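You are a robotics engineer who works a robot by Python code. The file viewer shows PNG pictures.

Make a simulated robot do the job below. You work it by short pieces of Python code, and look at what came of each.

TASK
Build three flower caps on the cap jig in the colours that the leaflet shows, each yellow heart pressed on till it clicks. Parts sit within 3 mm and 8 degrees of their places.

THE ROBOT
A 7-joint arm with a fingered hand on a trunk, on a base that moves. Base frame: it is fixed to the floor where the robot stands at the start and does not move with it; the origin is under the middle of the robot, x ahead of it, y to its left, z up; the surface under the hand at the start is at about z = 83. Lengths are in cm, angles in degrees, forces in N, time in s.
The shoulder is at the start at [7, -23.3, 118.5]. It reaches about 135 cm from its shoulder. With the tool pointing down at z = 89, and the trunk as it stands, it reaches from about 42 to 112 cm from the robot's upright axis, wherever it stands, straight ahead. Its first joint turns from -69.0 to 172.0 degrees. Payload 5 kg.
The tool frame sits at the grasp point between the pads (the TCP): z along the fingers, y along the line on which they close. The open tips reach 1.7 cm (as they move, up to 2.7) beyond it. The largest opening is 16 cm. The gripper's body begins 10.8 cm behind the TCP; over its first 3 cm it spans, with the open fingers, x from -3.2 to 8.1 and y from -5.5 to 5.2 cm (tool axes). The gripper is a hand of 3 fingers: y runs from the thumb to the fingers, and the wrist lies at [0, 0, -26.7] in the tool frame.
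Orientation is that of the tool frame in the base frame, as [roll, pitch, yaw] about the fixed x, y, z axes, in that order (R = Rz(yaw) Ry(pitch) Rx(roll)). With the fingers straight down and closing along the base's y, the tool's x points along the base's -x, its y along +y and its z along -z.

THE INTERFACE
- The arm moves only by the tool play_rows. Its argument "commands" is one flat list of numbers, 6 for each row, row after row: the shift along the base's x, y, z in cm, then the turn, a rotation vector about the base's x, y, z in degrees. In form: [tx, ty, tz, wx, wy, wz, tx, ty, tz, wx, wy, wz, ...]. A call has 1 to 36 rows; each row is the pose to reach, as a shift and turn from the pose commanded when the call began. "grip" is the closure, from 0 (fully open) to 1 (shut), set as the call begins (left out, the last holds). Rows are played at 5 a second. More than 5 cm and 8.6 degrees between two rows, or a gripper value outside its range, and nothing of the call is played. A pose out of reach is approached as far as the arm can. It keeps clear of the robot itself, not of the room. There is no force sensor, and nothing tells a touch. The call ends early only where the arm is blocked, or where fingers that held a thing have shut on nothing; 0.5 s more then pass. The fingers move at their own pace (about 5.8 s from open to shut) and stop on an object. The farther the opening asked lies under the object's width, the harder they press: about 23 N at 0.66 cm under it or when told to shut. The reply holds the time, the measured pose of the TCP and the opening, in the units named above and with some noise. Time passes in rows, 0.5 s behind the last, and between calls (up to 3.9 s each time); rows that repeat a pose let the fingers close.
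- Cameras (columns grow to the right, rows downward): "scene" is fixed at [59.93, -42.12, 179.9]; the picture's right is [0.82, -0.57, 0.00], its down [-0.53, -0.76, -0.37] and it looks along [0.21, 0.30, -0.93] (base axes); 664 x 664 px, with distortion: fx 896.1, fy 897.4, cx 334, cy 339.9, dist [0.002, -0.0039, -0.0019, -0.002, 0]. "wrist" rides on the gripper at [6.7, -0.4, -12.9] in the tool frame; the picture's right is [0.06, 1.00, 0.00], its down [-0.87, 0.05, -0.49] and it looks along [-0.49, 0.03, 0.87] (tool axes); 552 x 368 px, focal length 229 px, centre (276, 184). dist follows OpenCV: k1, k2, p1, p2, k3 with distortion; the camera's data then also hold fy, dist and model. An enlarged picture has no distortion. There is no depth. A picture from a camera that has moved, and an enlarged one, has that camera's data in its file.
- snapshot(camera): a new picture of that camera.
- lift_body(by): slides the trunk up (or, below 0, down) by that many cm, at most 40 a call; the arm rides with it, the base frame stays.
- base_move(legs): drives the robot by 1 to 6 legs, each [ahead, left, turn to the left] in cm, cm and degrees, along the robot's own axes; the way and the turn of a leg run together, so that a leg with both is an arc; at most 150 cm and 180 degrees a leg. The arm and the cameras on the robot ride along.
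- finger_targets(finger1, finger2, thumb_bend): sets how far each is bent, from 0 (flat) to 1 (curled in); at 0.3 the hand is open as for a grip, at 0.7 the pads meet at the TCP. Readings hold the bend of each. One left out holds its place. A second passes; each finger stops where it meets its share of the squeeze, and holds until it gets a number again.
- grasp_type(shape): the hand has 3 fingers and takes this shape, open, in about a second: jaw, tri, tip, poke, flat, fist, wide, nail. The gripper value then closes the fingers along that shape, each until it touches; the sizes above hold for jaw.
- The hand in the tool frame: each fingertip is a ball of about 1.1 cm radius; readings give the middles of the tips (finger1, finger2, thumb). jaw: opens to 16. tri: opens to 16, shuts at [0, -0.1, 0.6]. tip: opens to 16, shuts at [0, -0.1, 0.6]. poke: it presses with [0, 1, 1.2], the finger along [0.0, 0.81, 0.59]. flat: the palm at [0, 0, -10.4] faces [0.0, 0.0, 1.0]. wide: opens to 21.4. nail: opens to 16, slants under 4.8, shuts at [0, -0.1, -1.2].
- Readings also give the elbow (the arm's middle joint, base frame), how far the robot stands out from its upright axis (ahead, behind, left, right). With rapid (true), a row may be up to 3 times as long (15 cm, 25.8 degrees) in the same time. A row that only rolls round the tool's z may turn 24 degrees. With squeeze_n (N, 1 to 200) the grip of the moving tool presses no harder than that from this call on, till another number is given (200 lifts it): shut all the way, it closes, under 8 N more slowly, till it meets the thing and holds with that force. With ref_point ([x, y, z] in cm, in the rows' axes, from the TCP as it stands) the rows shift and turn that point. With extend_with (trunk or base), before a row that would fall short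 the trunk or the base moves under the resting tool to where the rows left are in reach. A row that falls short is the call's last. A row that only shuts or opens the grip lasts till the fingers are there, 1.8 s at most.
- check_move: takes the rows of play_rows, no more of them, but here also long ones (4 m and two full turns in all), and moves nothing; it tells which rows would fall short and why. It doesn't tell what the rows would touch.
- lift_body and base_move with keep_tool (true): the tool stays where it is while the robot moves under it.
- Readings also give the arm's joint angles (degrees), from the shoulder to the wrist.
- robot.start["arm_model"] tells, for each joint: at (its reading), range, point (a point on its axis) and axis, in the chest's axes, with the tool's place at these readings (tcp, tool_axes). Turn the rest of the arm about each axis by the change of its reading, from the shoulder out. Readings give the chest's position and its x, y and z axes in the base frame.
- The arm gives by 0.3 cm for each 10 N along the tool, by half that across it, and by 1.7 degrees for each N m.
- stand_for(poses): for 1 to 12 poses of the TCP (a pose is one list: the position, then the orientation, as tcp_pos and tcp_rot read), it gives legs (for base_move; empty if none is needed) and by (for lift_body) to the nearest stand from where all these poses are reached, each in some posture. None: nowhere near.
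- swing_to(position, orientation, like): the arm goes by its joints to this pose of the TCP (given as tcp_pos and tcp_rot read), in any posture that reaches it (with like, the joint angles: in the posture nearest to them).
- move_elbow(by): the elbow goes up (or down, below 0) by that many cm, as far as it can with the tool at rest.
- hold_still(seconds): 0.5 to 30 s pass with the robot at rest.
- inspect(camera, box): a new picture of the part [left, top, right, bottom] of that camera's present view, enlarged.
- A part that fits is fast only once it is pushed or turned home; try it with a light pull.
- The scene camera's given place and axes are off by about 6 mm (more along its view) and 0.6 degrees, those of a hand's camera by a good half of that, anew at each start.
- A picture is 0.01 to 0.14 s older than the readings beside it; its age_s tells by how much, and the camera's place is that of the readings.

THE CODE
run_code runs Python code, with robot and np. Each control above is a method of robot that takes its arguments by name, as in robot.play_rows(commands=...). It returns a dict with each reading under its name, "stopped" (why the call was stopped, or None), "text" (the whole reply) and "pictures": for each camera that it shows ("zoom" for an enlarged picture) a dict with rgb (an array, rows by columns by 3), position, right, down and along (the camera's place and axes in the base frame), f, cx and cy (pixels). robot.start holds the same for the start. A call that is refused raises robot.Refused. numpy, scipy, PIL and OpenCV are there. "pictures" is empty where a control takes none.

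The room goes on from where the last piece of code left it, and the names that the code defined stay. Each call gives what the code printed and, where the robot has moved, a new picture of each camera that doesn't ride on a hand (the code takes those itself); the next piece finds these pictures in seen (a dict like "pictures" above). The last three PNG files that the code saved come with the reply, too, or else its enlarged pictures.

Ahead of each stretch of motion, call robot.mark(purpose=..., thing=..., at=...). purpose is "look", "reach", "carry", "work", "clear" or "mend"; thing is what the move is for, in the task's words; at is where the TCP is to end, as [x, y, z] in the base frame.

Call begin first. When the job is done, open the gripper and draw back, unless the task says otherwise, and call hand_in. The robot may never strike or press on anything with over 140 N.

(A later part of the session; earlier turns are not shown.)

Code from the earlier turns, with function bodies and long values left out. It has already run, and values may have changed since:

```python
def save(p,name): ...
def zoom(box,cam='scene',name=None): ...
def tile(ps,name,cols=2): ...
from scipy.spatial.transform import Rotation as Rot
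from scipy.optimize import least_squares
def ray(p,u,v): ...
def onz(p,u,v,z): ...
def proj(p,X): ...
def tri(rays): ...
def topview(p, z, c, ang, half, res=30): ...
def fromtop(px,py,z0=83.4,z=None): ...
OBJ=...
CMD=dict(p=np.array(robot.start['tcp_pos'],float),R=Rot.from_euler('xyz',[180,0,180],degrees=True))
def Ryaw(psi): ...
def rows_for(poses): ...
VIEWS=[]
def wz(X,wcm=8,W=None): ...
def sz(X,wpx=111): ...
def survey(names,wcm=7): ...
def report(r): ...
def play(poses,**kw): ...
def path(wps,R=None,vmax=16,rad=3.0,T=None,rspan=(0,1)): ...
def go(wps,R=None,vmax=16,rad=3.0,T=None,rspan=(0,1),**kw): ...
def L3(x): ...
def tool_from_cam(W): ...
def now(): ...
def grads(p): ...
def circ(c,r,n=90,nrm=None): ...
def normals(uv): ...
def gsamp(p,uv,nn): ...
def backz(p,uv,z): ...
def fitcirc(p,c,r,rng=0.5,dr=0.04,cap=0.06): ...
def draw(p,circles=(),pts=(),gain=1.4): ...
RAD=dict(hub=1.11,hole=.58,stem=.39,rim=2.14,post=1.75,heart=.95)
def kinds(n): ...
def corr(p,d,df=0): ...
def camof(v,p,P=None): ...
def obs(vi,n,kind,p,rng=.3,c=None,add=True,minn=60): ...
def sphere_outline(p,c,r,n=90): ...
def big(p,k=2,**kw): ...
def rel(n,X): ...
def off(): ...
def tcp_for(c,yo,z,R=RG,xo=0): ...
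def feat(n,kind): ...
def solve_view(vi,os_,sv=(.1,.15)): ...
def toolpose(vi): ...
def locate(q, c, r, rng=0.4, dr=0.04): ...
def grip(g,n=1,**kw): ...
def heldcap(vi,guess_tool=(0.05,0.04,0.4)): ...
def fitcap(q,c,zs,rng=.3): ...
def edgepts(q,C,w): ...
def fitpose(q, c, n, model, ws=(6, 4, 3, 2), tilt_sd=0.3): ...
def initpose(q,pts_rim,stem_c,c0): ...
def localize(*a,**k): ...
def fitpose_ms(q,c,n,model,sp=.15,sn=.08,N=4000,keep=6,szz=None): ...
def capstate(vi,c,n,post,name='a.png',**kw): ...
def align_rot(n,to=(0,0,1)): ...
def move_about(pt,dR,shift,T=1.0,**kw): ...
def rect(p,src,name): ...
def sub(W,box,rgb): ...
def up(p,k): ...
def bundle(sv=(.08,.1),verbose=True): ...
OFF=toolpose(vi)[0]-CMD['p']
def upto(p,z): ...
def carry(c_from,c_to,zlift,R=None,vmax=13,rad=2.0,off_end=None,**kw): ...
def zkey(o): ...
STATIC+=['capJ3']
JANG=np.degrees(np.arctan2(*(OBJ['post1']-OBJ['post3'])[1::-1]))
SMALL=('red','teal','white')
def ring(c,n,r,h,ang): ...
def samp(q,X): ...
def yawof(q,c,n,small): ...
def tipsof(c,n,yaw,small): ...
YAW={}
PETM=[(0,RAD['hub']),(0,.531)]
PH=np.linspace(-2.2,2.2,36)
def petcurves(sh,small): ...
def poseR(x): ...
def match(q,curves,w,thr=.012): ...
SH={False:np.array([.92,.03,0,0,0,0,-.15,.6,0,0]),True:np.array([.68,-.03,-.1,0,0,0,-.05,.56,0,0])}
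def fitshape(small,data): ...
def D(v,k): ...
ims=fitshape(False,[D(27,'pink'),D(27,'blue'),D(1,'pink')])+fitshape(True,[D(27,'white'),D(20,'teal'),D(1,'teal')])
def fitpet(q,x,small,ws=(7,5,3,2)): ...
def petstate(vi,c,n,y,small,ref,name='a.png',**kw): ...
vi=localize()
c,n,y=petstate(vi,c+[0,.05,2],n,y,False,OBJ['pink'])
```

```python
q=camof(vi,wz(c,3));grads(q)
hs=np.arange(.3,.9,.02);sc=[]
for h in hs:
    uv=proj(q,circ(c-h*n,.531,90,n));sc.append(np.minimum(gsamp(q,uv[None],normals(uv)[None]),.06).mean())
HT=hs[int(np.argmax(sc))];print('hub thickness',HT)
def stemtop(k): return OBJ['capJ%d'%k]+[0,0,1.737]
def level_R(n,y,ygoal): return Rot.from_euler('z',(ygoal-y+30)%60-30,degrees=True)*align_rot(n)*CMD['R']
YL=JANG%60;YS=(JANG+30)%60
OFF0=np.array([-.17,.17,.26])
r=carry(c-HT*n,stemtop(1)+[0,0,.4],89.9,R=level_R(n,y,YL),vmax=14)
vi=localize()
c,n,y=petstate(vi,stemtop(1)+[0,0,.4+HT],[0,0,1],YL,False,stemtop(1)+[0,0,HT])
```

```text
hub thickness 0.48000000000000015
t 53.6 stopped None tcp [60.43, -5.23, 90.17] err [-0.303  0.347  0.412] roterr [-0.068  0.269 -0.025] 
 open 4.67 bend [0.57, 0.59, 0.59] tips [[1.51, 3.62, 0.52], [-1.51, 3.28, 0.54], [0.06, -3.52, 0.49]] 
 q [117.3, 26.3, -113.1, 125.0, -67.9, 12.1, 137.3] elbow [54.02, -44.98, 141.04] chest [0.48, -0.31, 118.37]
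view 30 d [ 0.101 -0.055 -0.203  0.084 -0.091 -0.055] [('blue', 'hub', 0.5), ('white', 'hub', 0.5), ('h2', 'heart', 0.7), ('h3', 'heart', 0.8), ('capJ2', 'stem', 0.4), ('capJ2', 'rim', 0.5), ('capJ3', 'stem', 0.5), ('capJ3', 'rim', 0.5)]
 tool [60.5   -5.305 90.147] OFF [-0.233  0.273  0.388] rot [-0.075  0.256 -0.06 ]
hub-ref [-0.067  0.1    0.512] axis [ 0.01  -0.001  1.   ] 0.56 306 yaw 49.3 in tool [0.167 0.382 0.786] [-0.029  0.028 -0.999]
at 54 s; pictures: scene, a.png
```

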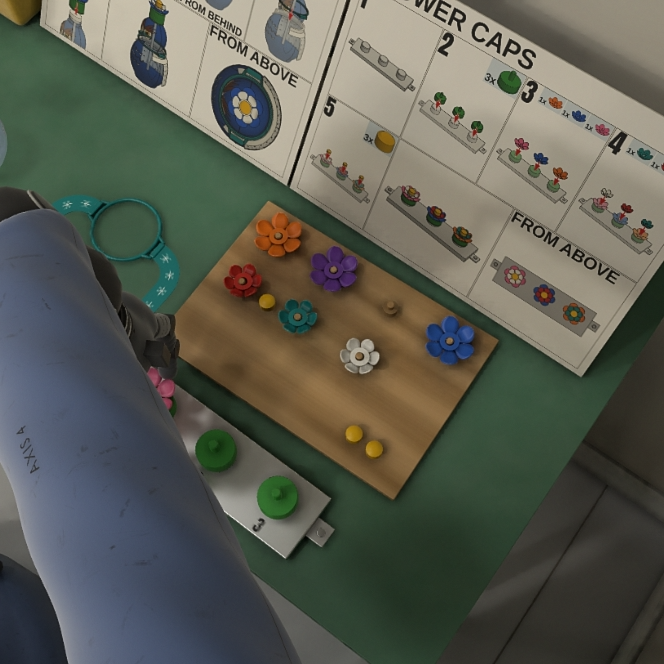

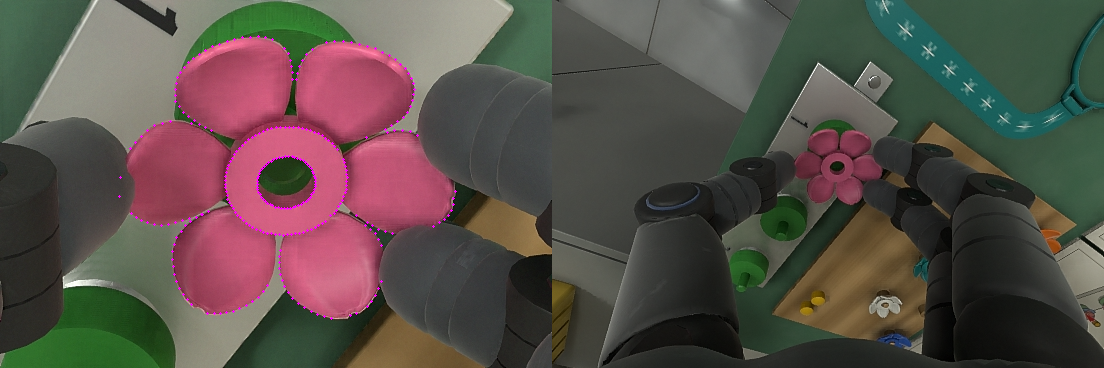

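```python
OS=np.array([-.16,.18,.28])
def toward(cur,goal,w=.35,**kw):
    # expected offset after the move: blend of the present one and the usual one
    oe=w*OFF+(1-w)*OS
    return CMD['p']+(np.array(goal)-np.array(cur))+OFF-oe
r=go([toward(c-HT*n,stemtop(1)+[0,0,.03])],T=.6)
vi=localize()
c,n,y=petstate(vi,stemtop(1)+[0,0,HT],[0,0,1],YL,False,stemtop(1)+[0,0,HT])
q=camof(vi,wz(c,2));tile([draw(q,[circ(stemtop(1),RAD['stem'],40)],gain=2.)],'b.png',1)
```

```text
t 54.7 stopped None tcp [60.38, -5.36, 89.67] err [-0.377  0.258  0.323] roterr [-0.068  0.269 -0.025] 
 open 4.67 bend [0.57, 0.59, 0.59] tips [[1.51, 3.62, 0.52], [-1.51, 3.28, 0.54], [0.06, -3.52, 0.49]] 
 q [117.0, 26.3, -113.3, 125.1, -67.8, 11.7, 137.3] elbow [53.88, -45.18, 140.6] chest [0.48, -0.3, 118.37]
view 31 d [ 0.046 -0.001 -0.08  -0.039 -0.103 -0.084] [('white', 'hub', 0.4), ('h2', 'heart', 0.7), ('h3', 'heart', 0.7), ('capJ1', 'stem', 0.8), ('capJ2', 'stem', 0.7), ('capJ2', 'rim', 0.6), ('capJ3', 'stem', 0.6), ('capJ3', 'rim', 0.8)]
 tool [60.469 -5.371 89.678] OFF [-0.287  0.247  0.331] rot [-0.087  0.251 -0.008]
hub-ref [-0.099  0.035  0.05 ] axis [0.01 0.   1.  ] 0.58 303 yaw 49.4 in tool [0.169 0.383 0.78 ] [-0.029  0.029 -0.999]
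at 55 s; pictures: scene, a.png, b.png
```

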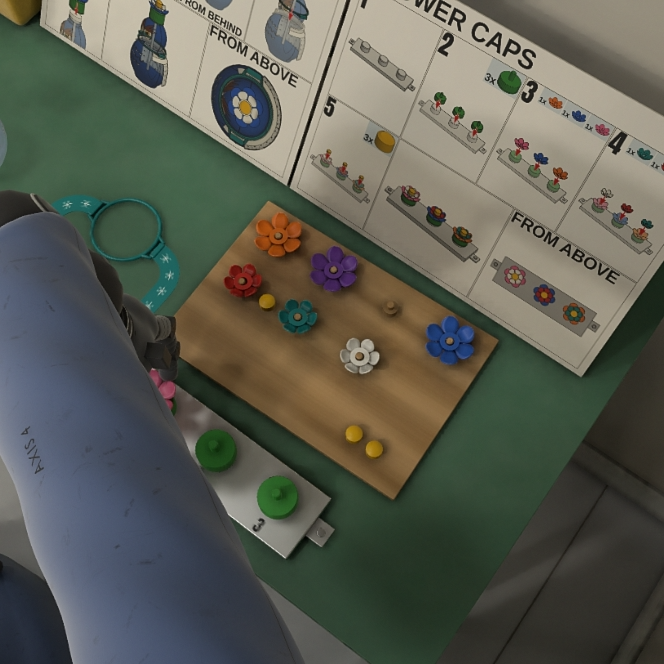

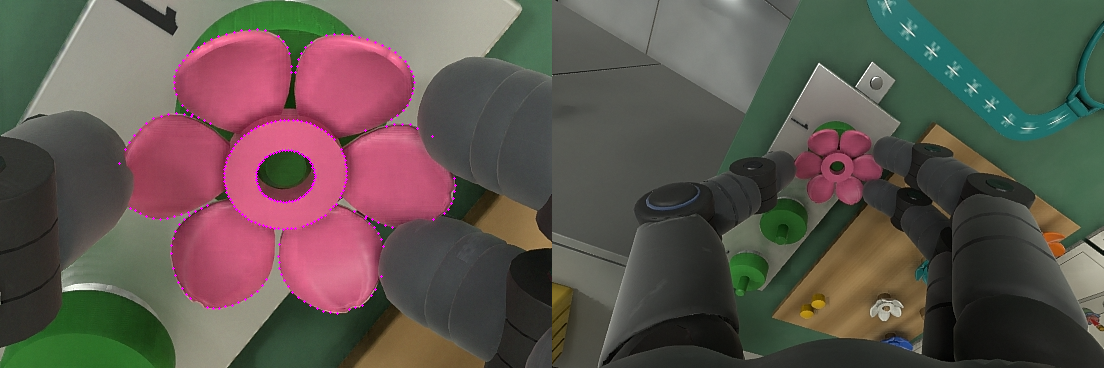

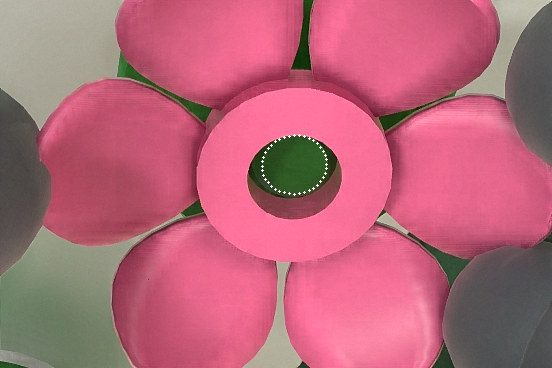

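```python
STATIC.remove('capJ1')
d=np.array([.068,-.02,0])
r=go([CMD['p']+d+[0,0,-.05],CMD['p']+d+[0,0,-.5]],T=1.0)
vi=localize()
c,n,y=petstate(vi,stemtop(1)+[0,0,.1],[0,0,1],YL,False,stemtop(1)+[0,0,HT])
```

```text
t 55.8 stopped None tcp [60.49, -5.54, 89.24] err [-0.335  0.098  0.393] roterr [-0.068  0.269 -0.025] 
 open 4.66 bend [0.57, 0.59, 0.59] tips [[1.51, 3.62, 0.52], [-1.51, 3.28, 0.54], [-0.02, -3.4, 0.54]] 
 q [116.6, 26.5, -113.5, 125.0, -67.7, 11.2, 137.1] elbow [53.96, -45.31, 140.12] chest [0.48, -0.31, 118.37]
view 32 d [ 0.084  0.147  0.037  0.111 -0.098 -0.065] [('white', 'hub', 0.5), ('h2', 'heart', 0.7), ('h3', 'heart', 0.9), ('capJ2', 'stem', 0.5), ('capJ2', 'rim', 0.5), ('capJ3', 'stem', 0.5)]
 tool [60.562 -5.515 89.227] OFF [-0.263  0.122  0.38 ] rot [-0.066  0.316 -0.073]
hub-ref [ 0.005 -0.106 -0.416] axis [0.016 0.002 1.   ] 0.92 309 yaw 49.2 in tool [0.162 0.393 0.794] [-0.031  0.034 -0.999]
at 56 s; pictures: scene, a.png
```

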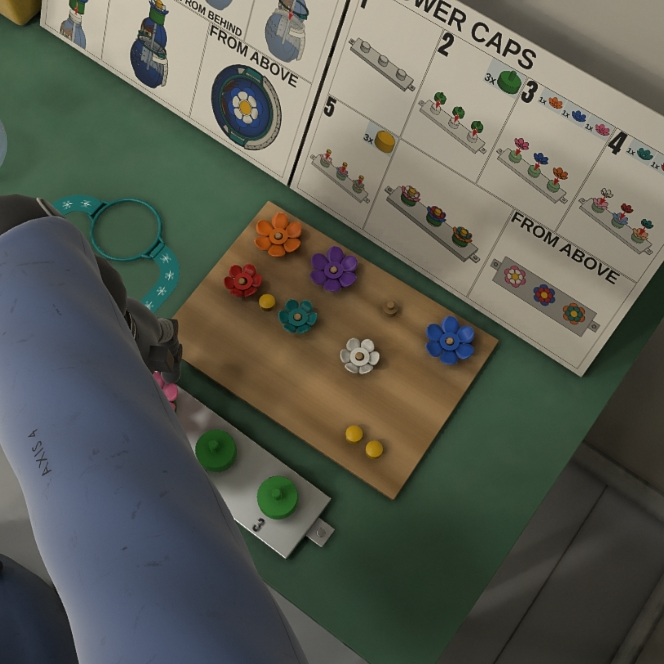

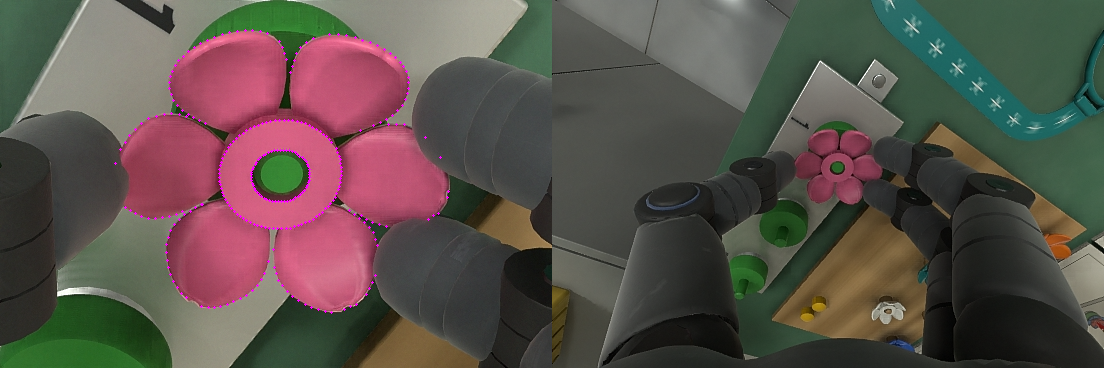

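```python
r=go([CMD['p']+[0,.05,-1.22]],vmax=2.5)
vi=localize()
c,n,y=petstate(vi,OBJ['capJ1']+[0,0,HT+.1],[0,0,1],YL,False,OBJ['capJ1']+[0,0,HT],'b.png')
assert c[2]-OBJ['capJ1'][2]-HT<.35
robot.mark(purpose='clear',thing='pink large petals',at=L3(CMD['p']+OFF))
r=grip(.615)
vi=localize()
c,n,y=petstate(vi,OBJ['capJ1']+[0,0,HT],[0,0,1],YL,False,OBJ['capJ1']+[0,0,HT])
def findstem(vi,k):
    q=camof(vi,wz(stemtop(k),3));f=fitcirc(q,stemtop(k),RAD['stem'],.2,.02);print('stem',k,f['c']-stemtop(k),f['r'],f['n'])
    if f['n']>85: OBJ['capJ%d'%k][:2]=f['c'][:2]
findstem(vi,1)
```

```text
t 56.8 stopped None tcp [60.54, -5.35, 87.78] err [-0.285  0.238  0.153] roterr [-0.068  0.269 -0.025] 
 open 4.66 bend [0.57, 0.59, 0.59] tips [[1.51, 3.62, 0.52], [-1.51, 3.28, 0.54], [-0.02, -3.4, 0.54]] 
 q [115.5, 26.2, -113.9, 124.8, -67.5, 10.0, 137.1] elbow [54.41, -44.94, 139.45] chest [0.49, -0.31, 118.37]
view 33 d [-0.117  0.     0.04   0.016  0.014 -0.155] [('white', 'hub', 0.3), ('h2', 'heart', 0.4), ('h3', 'heart', 1.0), ('capJ2', 'stem', 0.3), ('capJ2', 'rim', 0.3)]
 tool [60.614 -5.453 87.933] OFF [-0.21   0.135  0.306] rot [-0.054  0.225 -0.048]
hub-ref [ 0.049 -0.04   0.049] axis [ 0.019 -0.006  1.   ] 1.12 261 yaw 49.3 in tool [0.171 0.389 0.772] [-0.039  0.031 -0.999]
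t 58.0 stopped None tcp [60.55, -5.39, 87.77] err [-0.275  0.198  0.143] roterr [-0.068  0.269 -0.025] 
 open 6.05 bend [0.54, 0.55, 0.55] tips [[1.48, 4.2, 0.74], [-1.48, 4.16, 0.64], [-0.05, -4.2, 0.52]] 
 q [115.5, 26.3, -113.9, 124.9, -67.5, 9.9, 137.0] elbow [54.65, -44.99, 139.21] chest [0.48, -0.31, 118.37]
view 34 d [-0.12   0.002  0.023  0.037  0.015 -0.148] [('white', 'hub', 0.3), ('h2', 'heart', 0.6), ('h3', 'heart', 1.0), ('capJ2', 'stem', 0.3), ('capJ2', 'rim', 0.3)]
 tool [60.618 -5.484 87.927] OFF [-0.207  0.104  0.3  ] rot [-0.018  0.216 -0.054]
hub-ref [ 0.036 -0.081 -0.026] axis [-0.006 -0.     1.   ] 0.36 286 yaw 49.6 in tool [0.179 0.369 0.841] [-0.016  0.02  -1.   ]
stem 1 [ 0.034 -0.032  0.   ] 0.38127300513708734 98
at 58 s; pictures: scene, b.png, a.png
```

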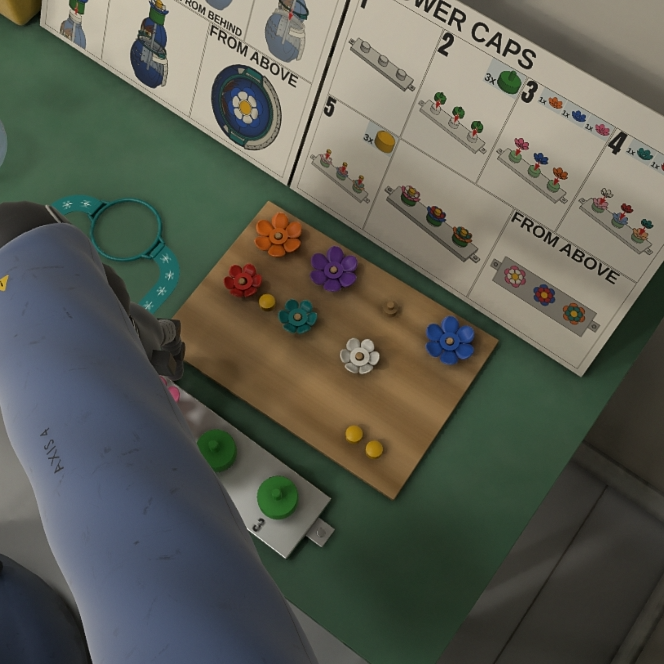

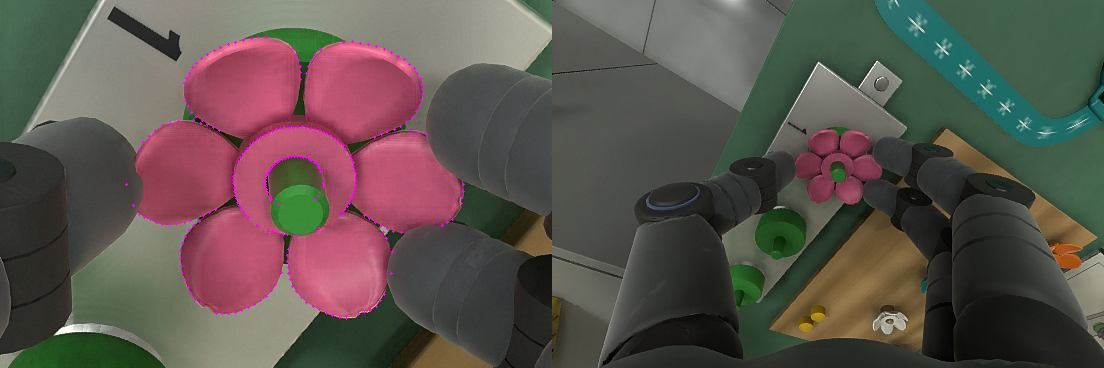

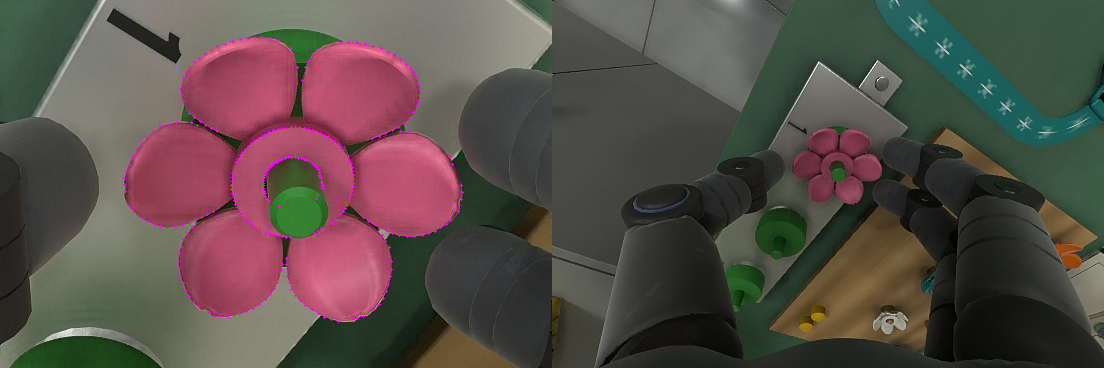

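```python
STATIC.append('capJ1')
def reach_petal(k,label,yo,dz,g,O,zc=91.5,xo=.12):
    Rp=Ryaw(YAW[k]-90 if k not in SMALL else YAW[k]+30-90)
    T=tcp_for(OBJ[k],yo,OBJ[k][2]+dz,Rp,xo=xo)
    robot.mark(purpose='reach',thing=label,at=L3(T));O=np.array(O)
    go([upto(CMD['p'],zc),upto(T-O,90.3),T-O],Rp,vmax=16,rad=2.2,rspan=(.2,.8),grip=g)
    vi=localize();tp,tR=toolpose(vi);it=tR.inv().apply(OBJ[k]-tp);print('in tool',it)
    STATIC.remove(k);return vi,it
vi,it=reach_petal('blue','blue large petals',.35,.76,.615,[-.07,.05,.18])
save(VIEWS[vi]['W'],'b.png')
assert abs(it[0]-.12)<.2 and abs(it[1]-.35)<.2 and abs(it[2]-.76)<.16
r=grip(1,squeeze_n=5)
vi=localize()
c,n,y=petstate(vi,OBJ['blue'],[0,0,1],YAW['blue'],False,OBJ['blue'])
```

```text
t 62.2 stopped None tcp [92.0, -17.42, 86.34] err [-0.235  0.077  0.337] roterr [0.125 0.156 0.068] 
 open 6.05 bend [0.54, 0.55, 0.55] tips [[1.48, 4.2, 0.74], [-1.48, 4.16, 0.64], [-0.05, -4.2, 0.52]] 
 q [110.8, 21.9, -124.8, 78.2, -67.4, 23.9, 94.0] elbow [57.42, -41.67, 135.38] chest [0.62, -0.33, 118.42]
view 35 d [-0.034 -0.018  0.062  0.001 -0.014  0.005] [('blue', 'hub', 0.3), ('h3', 'heart', 0.2)]
 tool [ 92.146 -17.522  86.284] OFF [-0.089 -0.025  0.282] rot [ 0.176 -0.095  0.077]
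in tool [0.151 0.418 0.863]
t 63.4 stopped None tcp [92.0, -17.43, 86.36] err [-0.235  0.067  0.357] roterr [0.063 0.078 0.068] 
 open 4.68 bend [0.58, 0.58, 0.58] tips [[1.47, 3.54, 0.71], [-1.55, 3.4, 0.61], [0.02, -3.48, 0.59]] 
 q [110.8, 22.0, -124.8, 78.2, -67.4, 23.9, 94.0] elbow [57.6, -41.49, 135.41] chest [0.61, -0.33, 118.42]
view 36 d [-0.011  0.     0.025 -0.016  0.019  0.003] [('h3', 'heart', 0.2)]
 tool [ 92.163 -17.507  86.351] OFF [-0.072 -0.01   0.348] rot [ 0.192 -0.16   0.087]
hub-ref [ 0.042 -0.043 -0.007] axis [0.015 0.013 1.   ] 1.11 286 yaw 51.1 in tool [0.096 0.387 0.937] [-0.004  0.023 -1.   ]
at 63 s; pictures: scene, b.png, a.png
```

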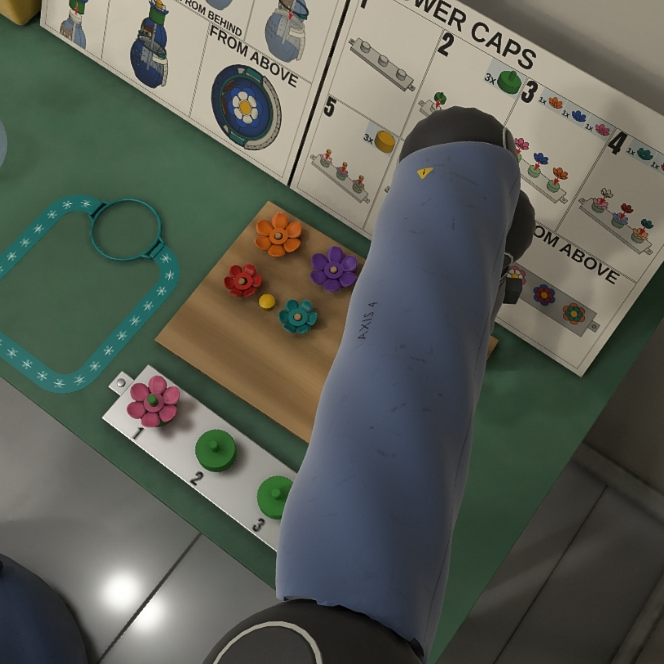

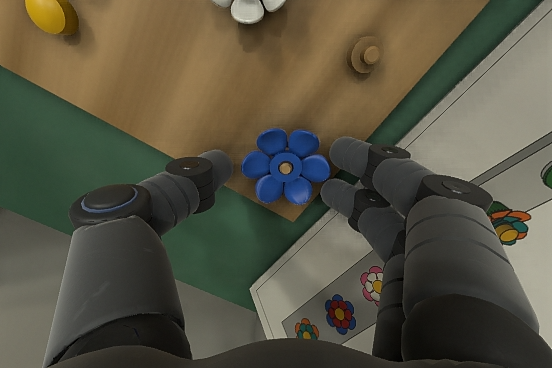

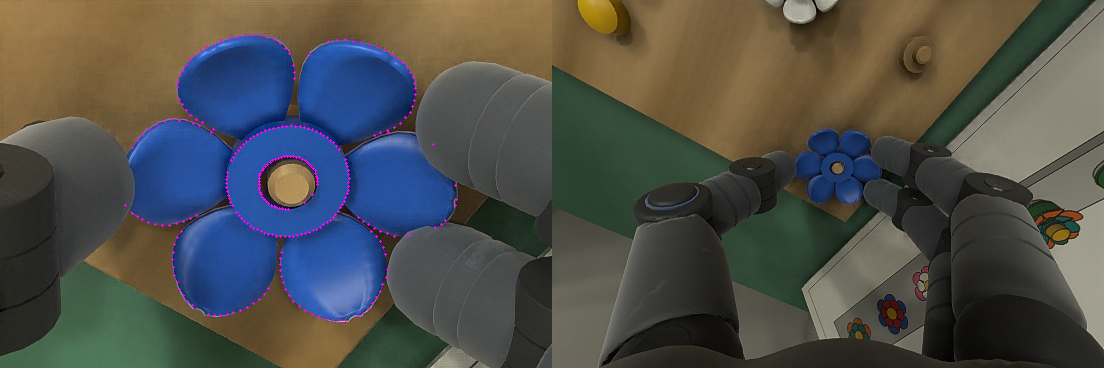

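```python
robot.mark(purpose='carry',thing='blue large petals',at=L3(OBJ['capJ2']+[0,0,1.4]))
r=carry(c-HT*n,stemtop(2)+[0,0,.25],89.9,R=level_R(n,y,YL),vmax=15,off_end=[-.17,.17,.27])
STATIC.remove('capJ2')
vi=localize()
c,n,y=petstate(vi,stemtop(2)+[0,0,.25+HT],[0,0,1],YL,False,stemtop(2)+[0,0,HT])
```

```text
t 67.6 stopped None tcp [63.21, -13.38, 89.92] err [-0.333  0.257  0.151] roterr [ 0.004 -0.005  0.096] 
 open 4.69 bend [0.58, 0.59, 0.58] tips [[1.51, 3.49, 0.59], [-1.55, 3.4, 0.61], [0.02, -3.48, 0.59]] 
 q [118.5, 34.4, -116.8, 123.6, -68.4, 12.9, 127.1] elbow [50.17, -52.19, 140.09] chest [0.53, -0.35, 118.37]
view 37 d [ 0.081  0.072  0.052  0.084 -0.008 -0.053] [('h1', 'heart', 0.4), ('h2', 'heart', 1.0), ('h3', 'heart', 0.9), ('capJ3', 'stem', 0.4), ('capJ3', 'rim', 0.4), ('red', 'hub', 0.3), ('capJ1', 'stem', 0.3)]
 tool [ 63.294 -13.443  89.991] OFF [-0.249  0.194  0.222] rot [-0.038 -0.021  0.124]
hub-ref [-0.099  0.035  0.216] axis [ 0.013 -0.011  1.   ] 0.94 302 yaw 49.2 in tool [0.118 0.387 0.921] [-0.021  0.019 -1.   ]
at 68 s; pictures: scene, a.png
```

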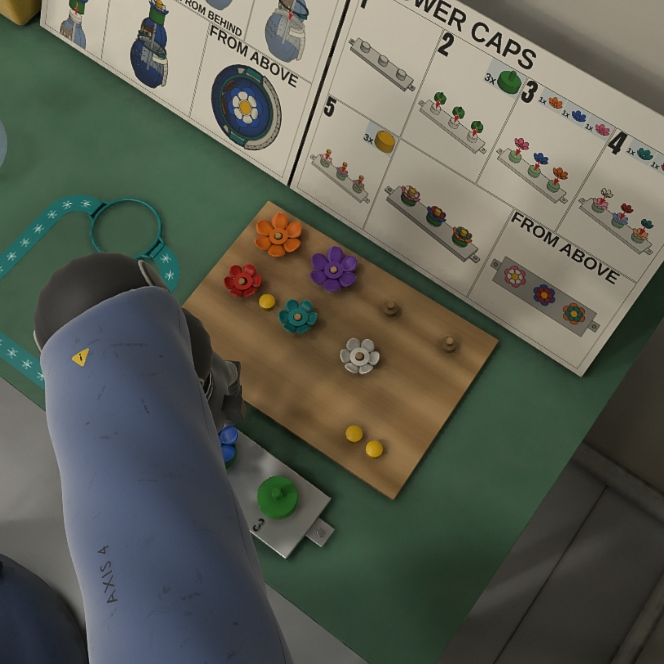

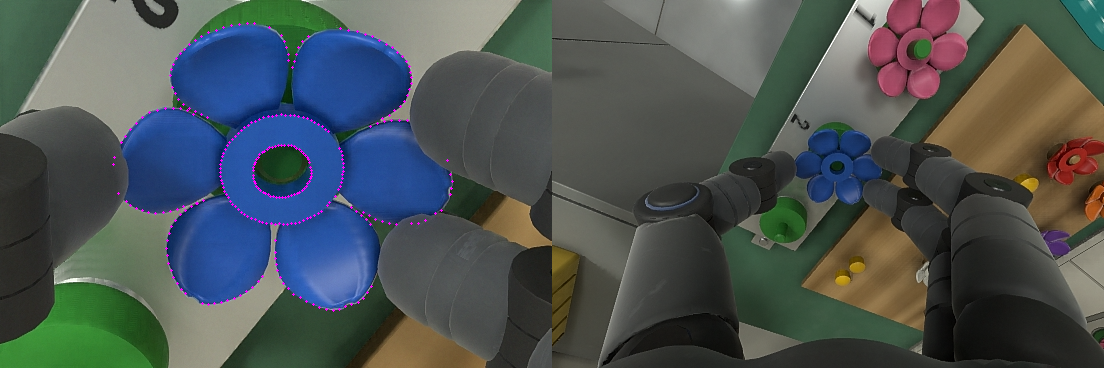

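```python
OS=np.array([-.15,.17,.28])
g=toward(c-HT*n,stemtop(2)+[0,0,-.45])
r=go([g+[0,0,.5],g],T=1.0)
vi=localize()
c,n,y=petstate(vi,stemtop(2)+[0,0,.05],[0,0,1],YL,False,stemtop(2)+[0,0,HT])
```

```text
t 68.9 stopped None tcp [63.35, -13.55, 89.31] err [-0.234  0.111  0.245] roterr [ 0.004 -0.005  0.096] 
 open 4.69 bend [0.58, 0.59, 0.58] tips [[1.51, 3.49, 0.59], [-1.55, 3.4, 0.61], [0.02, -3.48, 0.59]] 
 q [118.0, 34.5, -117.0, 123.4, -68.3, 12.3, 126.9] elbow [50.51, -52.32, 139.75] chest [0.52, -0.35, 118.37]
view 38 d [-0.001  0.006 -0.058 -0.004 -0.037 -0.087] [('h1', 'heart', 0.3), ('h2', 'heart', 0.9), ('h3', 'heart', 0.9), ('capJ3', 'stem', 0.5), ('capJ3', 'rim', 0.4), ('red', 'hub', 0.3), ('capJ1', 'stem', 0.3)]
 tool [ 63.435 -13.548  89.362] OFF [-0.148  0.114  0.297] rot [-0.016 -0.031  0.107]
hub-ref [ 0.047 -0.074 -0.428] axis [ 0.014 -0.008  1.   ] 0.91 302 yaw 49.0 in tool [0.112 0.386 0.936] [-0.02   0.022 -1.   ]
at 69 s; pictures: scene, a.png
```

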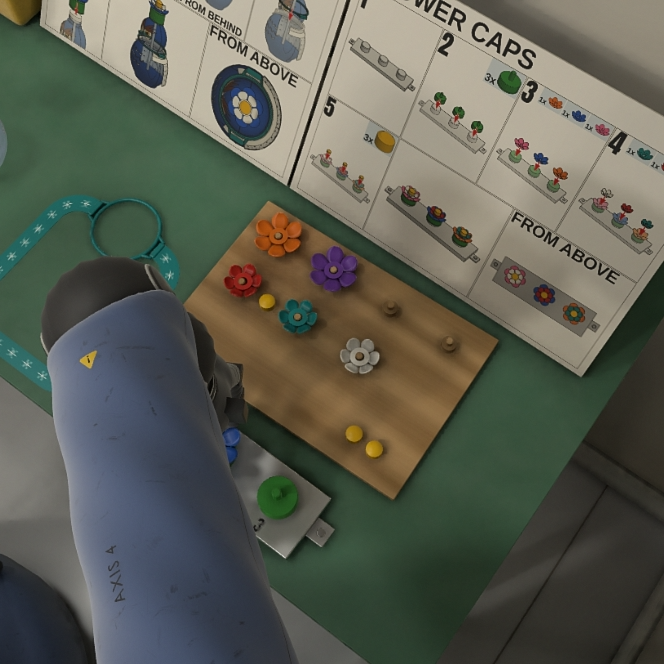

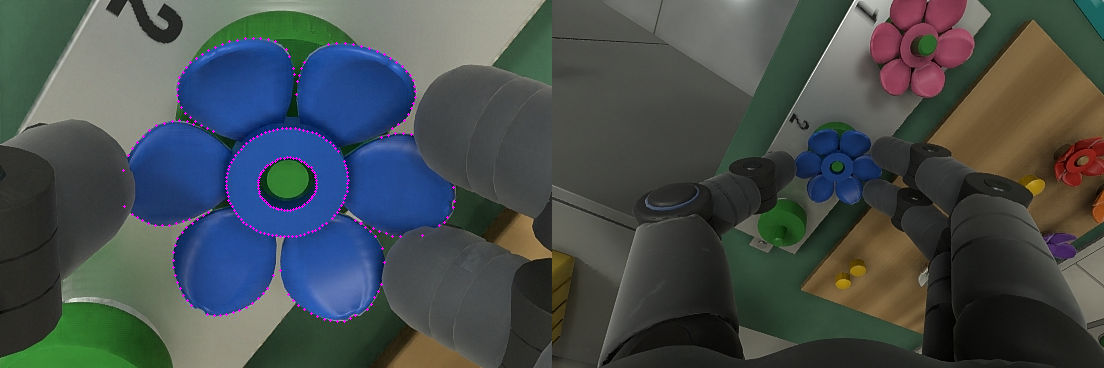

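```python
def seat_large(k,label,c):
    d=OBJ['capJ%d'%k]+[0,0,HT+.04]-c
    go([CMD['p']+d*[.6,.6,1]],vmax=2.5)
    vi=localize();ref=OBJ['capJ%d'%k]+[0,0,HT]
    c,n,y=petstate(vi,ref+[0,0,.08],[0,0,1],YL,False,ref,'c.png')
    assert c[2]-ref[2]<.3 and n[2]>.997
    robot.mark(purpose='clear',thing=label,at=L3(CMD['p']+OFF))
    grip(.615)
    vi=localize()
    c,n,y=petstate(vi,ref,[0,0,1],YL,False,ref,'c.png')
    findstem(vi,k);STATIC.append('capJ%d'%k)
    assert abs(c[2]-ref[2])<.12 and n[2]>.999 and abs(y-YL)<3
seat_large(2,'blue large petals',c)
vi,it=reach_petal('orange','orange large petals',.35,.8,.615,[-.1,.12,.24])
save(VIEWS[vi]['W'],'b.png')
assert abs(it[0]-.12)<.2 and abs(it[1]-.35)<.2 and abs(it[2]-.8)<.16
r=grip(1,squeeze_n=5)
vi=localize()
c,n,y=petstate(vi,OBJ['orange'],[0,0,1],YAW['orange'],False,OBJ['orange'])
```

```text
t 70.0 stopped None tcp [63.44, -13.52, 88.03] err [-0.115  0.097  0.234] roterr [0.069 0.071 0.096] 
 open 4.68 bend [0.58, 0.59, 0.58] tips [[1.51, 3.49, 0.59], [-1.48, 3.32, 0.62], [0.02, -3.48, 0.59]] 
 q [116.9, 34.5, -117.3, 123.4, -68.0, 11.2, 126.8] elbow [51.01, -52.39, 138.75] chest [0.53, -0.34, 118.37]
view 39 d [-0.057 -0.002 -0.052  0.113 -0.087 -0.134] [('h1', 'heart', 0.3), ('h2', 'heart', 0.6), ('h3', 'heart', 0.9), ('capJ3', 'stem', 0.5), ('capJ3', 'rim', 0.4), ('capJ1', 'stem', 0.2)]
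 tool [ 63.424 -13.589  88.142] OFF [-0.131  0.028  0.346] rot [0.018 0.039 0.134]
hub-ref [ 0.03  -0.089  0.082] axis [ 0.05  -0.027  0.998] 3.25 271 yaw 49.0 in tool [0.133 0.403 0.944] [-0.058  0.031 -0.998]
t 71.2 stopped None tcp [63.45, -13.55, 88.05] err [-0.105  0.067  0.254] roterr [ 0.004 -0.005  0.096] 
 open 6.11 bend [0.54, 0.55, 0.55] tips [[1.56, 4.24, 0.73], [-1.57, 4.14, 0.67], [0.0, -4.16, 0.45]] 
 q [116.9, 34.5, -117.3, 123.4, -68.0, 11.2, 126.8] elbow [51.01, -52.39, 138.75] chest [0.53, -0.35, 118.37]
view 40 d [-0.047  0.001 -0.05   0.12  -0.096 -0.132] [('h1', 'heart', 0.4), ('h2', 'heart', 0.7), ('h3', 'heart', 1.0), ('capJ3', 'stem', 0.4), ('capJ3', 'rim', 0.5), ('capJ1', 'stem', 0.3)]
 tool [ 63.44  -13.618  88.156] OFF [-0.115 -0.001  0.36 ] rot [0.004 0.009 0.124]
hub-ref [-0.087 -0.042 -0.03 ] axis [-0.004 -0.002  1.   ] 0.27 290 yaw 45.5 in tool [0.283 0.371 1.068] [-0.002  0.015 -1.   ]
stem 2 [-0.065 -0.022  0.   ] 0.3811814270735664 102
Traceback (most recent call last):
  File "code55", line 14, in <module>
    seat_large(2,'blue large petals',c)
    ~~~~~~~~~~^^^^^^^^^^^^^^^^^^^^^^^^^
  File "code55", line 13, in seat_large
    assert abs(c[2]-ref[2])<.12 and n[2]>.999 and abs(y-YL)<3
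           ^^^^^^^^^^^^^^^^^^^^^^^^^^^^^^^^^^^^^^^^^^^^^^^^^^
AssertionError
at 71 s; pictures: scene, c.png
```

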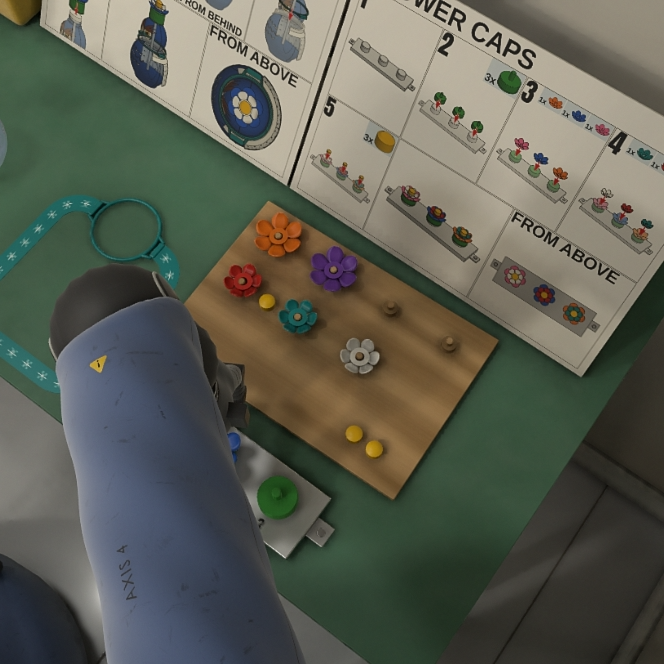

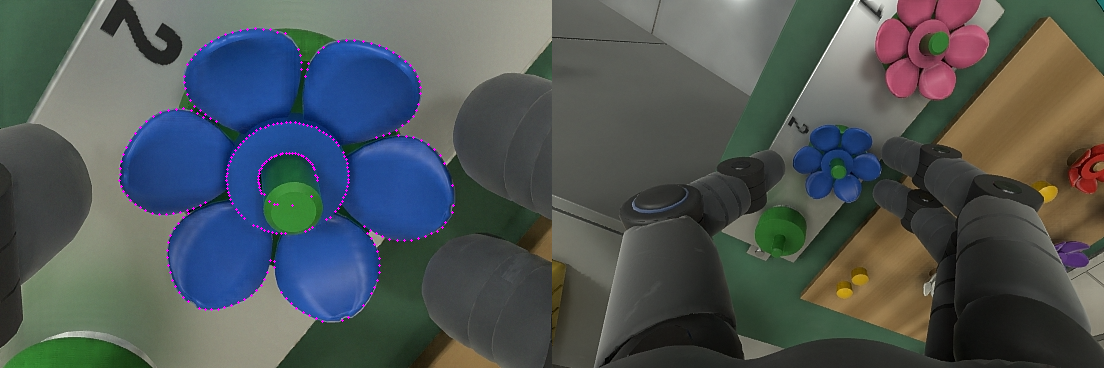

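```python
vi,it=reach_petal('orange','orange large petals',.35,.8,.615,[-.1,.12,.24])
save(VIEWS[vi]['W'],'b.png')
assert abs(it[0]-.12)<.22 and abs(it[1]-.35)<.22 and abs(it[2]-.8)<.18
r=grip(1,squeeze_n=5)
vi=localize()
c,n,y=petstate(vi,OBJ['orange'],[0,0,1],YAW['orange'],False,OBJ['orange'])
```

```text
t 74.8 stopped None tcp [83.31, 4.93, 86.23] err [-0.199  0.064  0.247] roterr [ 0.063  0.078 -0.314] 
 open 6.15 bend [0.54, 0.55, 0.55] tips [[1.56, 4.24, 0.73], [-1.57, 4.14, 0.67], [0.0, -4.16, 0.45]] 
 q [110.0, 9.6, -117.8, 85.2, -67.3, 21.4, 114.3] elbow [60.0, -29.59, 135.78] chest [0.68, -0.07, 118.29]
view 41 d [ 0.071  0.073  0.104 -0.03  -0.008  0.121] [('orange', 'hub', 0.3), ('purple', 'hub', 0.4), ('h1', 'heart', 0.5), ('h2', 'heart', 0.3), ('red', 'hub', 0.3)]
 tool [83.498  4.932 86.227] OFF [-0.011  0.066  0.244] rot [ 0.124 -0.004 -0.242]
in tool [0.224 0.333 0.805]
t 76.1 stopped None tcp [83.3, 4.91, 86.24] err [-0.209  0.044  0.257] roterr [ 0.063  0.078 -0.314] 
 open 4.87 bend [0.58, 0.57, 0.58] tips [[1.53, 3.41, 0.57], [-1.51, 3.65, 0.63], [0.0, -3.48, 0.43]] 
 q [110.0, 9.6, -117.8, 85.2, -67.3, 21.4, 114.3] elbow [60.0, -29.59, 135.78] chest [0.67, -0.08, 118.29]
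view 42 d [ 0.073  0.08   0.098 -0.023  0.004  0.133] [('purple', 'hub', 0.3), ('h1', 'heart', 0.5), ('h2', 'heart', 0.3), ('red', 'hub', 0.3)]
 tool [83.49   4.908 86.243] OFF [-0.019  0.043  0.26 ] rot [ 0.166 -0.007 -0.272]
hub-ref [ 0.151 -0.047 -0.031] axis [-0.001  0.041  0.999] 2.32 266 yaw 49.2 in tool [0.086 0.415 0.853] [ 0.028  0.033 -0.999]
at 76 s; pictures: scene, b.png, a.png
```

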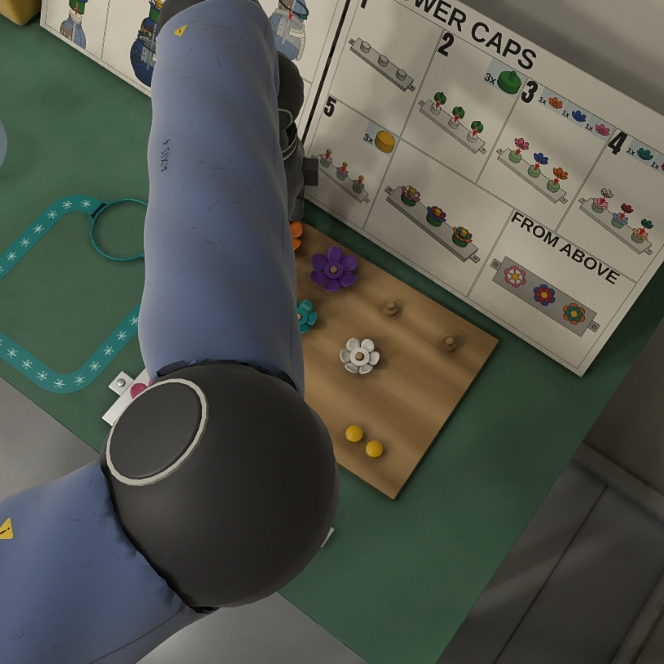

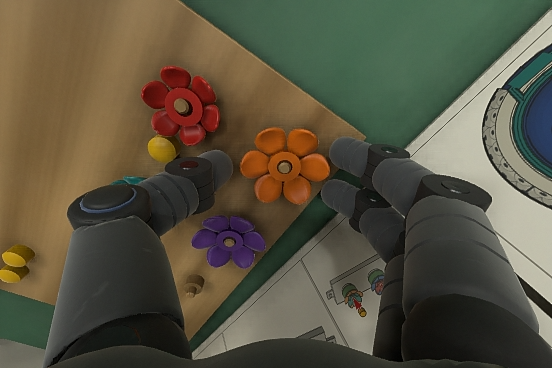

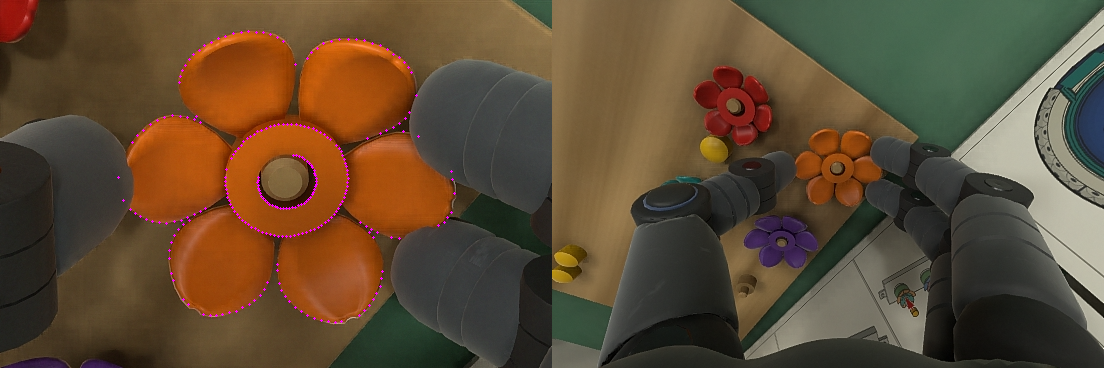

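```python
def carry(c_from,c_to,zlift,R=None,vmax=14,rad=2.0,off_end=None,ease=(0,0),**kw):
    R=CMD['R'] if R is None else R;oe=OFF0 if off_end is None else np.array(off_end)
    tp=CMD['p']+OFF;o=(R*CMD['R'].inv()).apply(np.array(c_from)-tp)
    end=np.array(c_to)-o-oe;p0=CMD['p'].copy();e=np.r_[ease,0]
    a=p0+e+[0,0,zlift-c_from[2]];b=end+[0,0,zlift-c_to[2]]
    first=[(p0+e+[0,0,.2],CMD['R']),(p0+e+[0,0,.6],CMD['R'])]
    CMD['p']=first[-1][0]
    try: P=path([a,b,end+[0,0,.2]],R,vmax=vmax,rad=rad,rspan=(.2,.8))
    finally: CMD['p']=p0
    return play(first+P+[(end+[0,0,.07],R),(end,R)],**kw)
robot.mark(purpose='carry',thing='orange large petals',at=L3(OBJ['capJ3']+[0,0,1.4]))
r=carry(c-HT*n,stemtop(3)+[0,0,.3],89.9,R=level_R(n,y,YL),vmax=15,off_end=[-.18,.12,.3],ease=(-.08,.03))
STATIC.remove('capJ3')
vi=localize()
c,n,y=petstate(vi,stemtop(3)+[0,0,.3+HT],[0,0,1],YL,False,stemtop(3)+[0,0,HT])
```

```text
t 79.0 stopped stopped in row 12: the held thing left the tool; the commanded pose is now the measured one tcp [74.34, -8.3, 91.24] err [ 8.076 13.399  1.513] roterr [-1.071  0.222 -0.227] 
 open 2.69 bend [0.63, 0.62, 0.64] tips [[1.48, 2.55, 0.62], [-1.53, 2.58, 0.73], [0.01, -2.49, 0.56]] 
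 q [116.9, 26.2, -117.5, 106.2, -67.8, 19.1, 117.3] elbow [54.04, -45.22, 140.32] chest [0.5, -0.32, 118.6]
clock: 79.0
tcp_pos: [74.34, -8.3, 91.24]
tcp_rot: [179.2, -1.0, 140.7]
opening: 2.69
shape: jaw
bend: [0.63, 0.62, 0.64]
fingertips: [[1.48, 2.55, 0.62], [-1.53, 2.58, 0.73], [0.01, -2.49, 0.56]]
joint angles: [116.9, 26.2, -117.5, 106.2, -67.8, 19.1, 117.3]
elbow: [54.04, -45.22, 140.32]
joints allow a turn about the tool's z of: [50.0, -300.0]
trunk travel left (down, up): [-57.5, 36.5]
robot x, y, heading: [0.3, -0.26, 0.1]
stands out: [81.2, 28.0, 28.0, 54.6]
chest position: [0.5, -0.32, 118.6]
chest axes: [[1.0, 0.0001, -0.0049], [-0.0001, 1.0, 0.003], [0.0049, -0.003, 1.0]]
stopped in row 12: the held thing left the tool; the commanded pose is now the measured one
 drop h1 heart 2.8
view 43 d [-0.028  0.023  0.199 -0.098  0.082  0.345] [('white', 'hub', 0.8), ('red', 'hub', 0.6)]
 tool [74.412 -8.594 91.125] OFF [ 8.149 13.105  1.398] rot [-0.769 -0.05  -0.477]
hub-ref [0.128 0.858 0.232] axis [ 0.016 -0.024  1.   ] 1.66 75 yaw 54.7 in tool [ -1.319 -14.169   1.681] [-0.011  0.013 -1.   ]
at 80 s; pictures: scene, a.png
```

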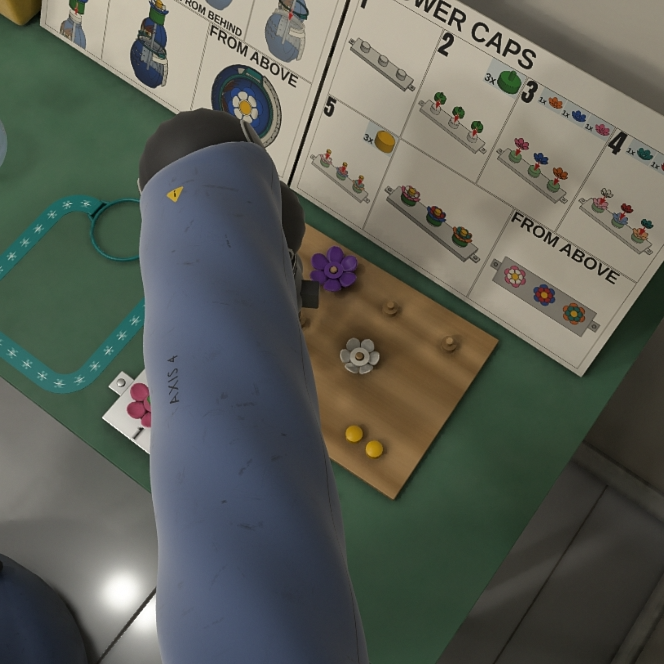

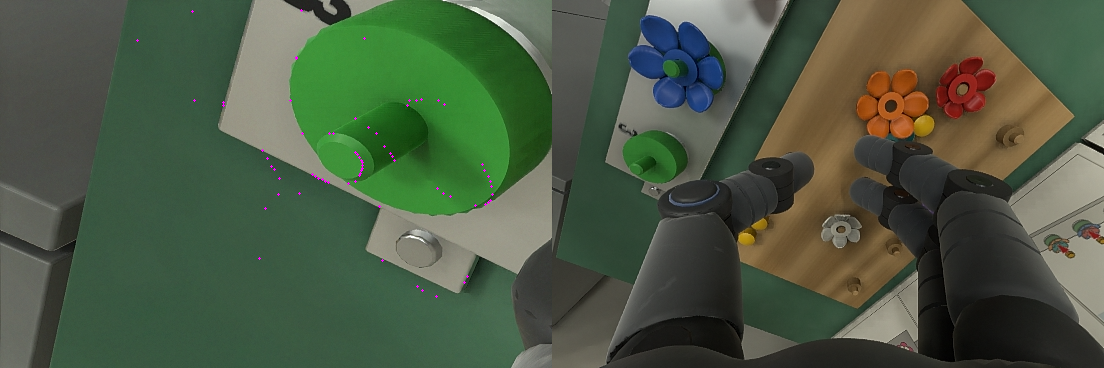

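```python
W=robot.snapshot(camera='wrist')['pictures']['wrist'];print(tool_from_cam(W)[0])
tile([big(W,gain=1.),big(wz(OBJ['h1']+[-2,-2,0],12),gain=1.3)],'a.png',1)
save(zoom([240,230,420,410]),'b.png')
```

```text
[74.432 -8.415 91.267]
at 80 s; pictures: a.png, b.png
```

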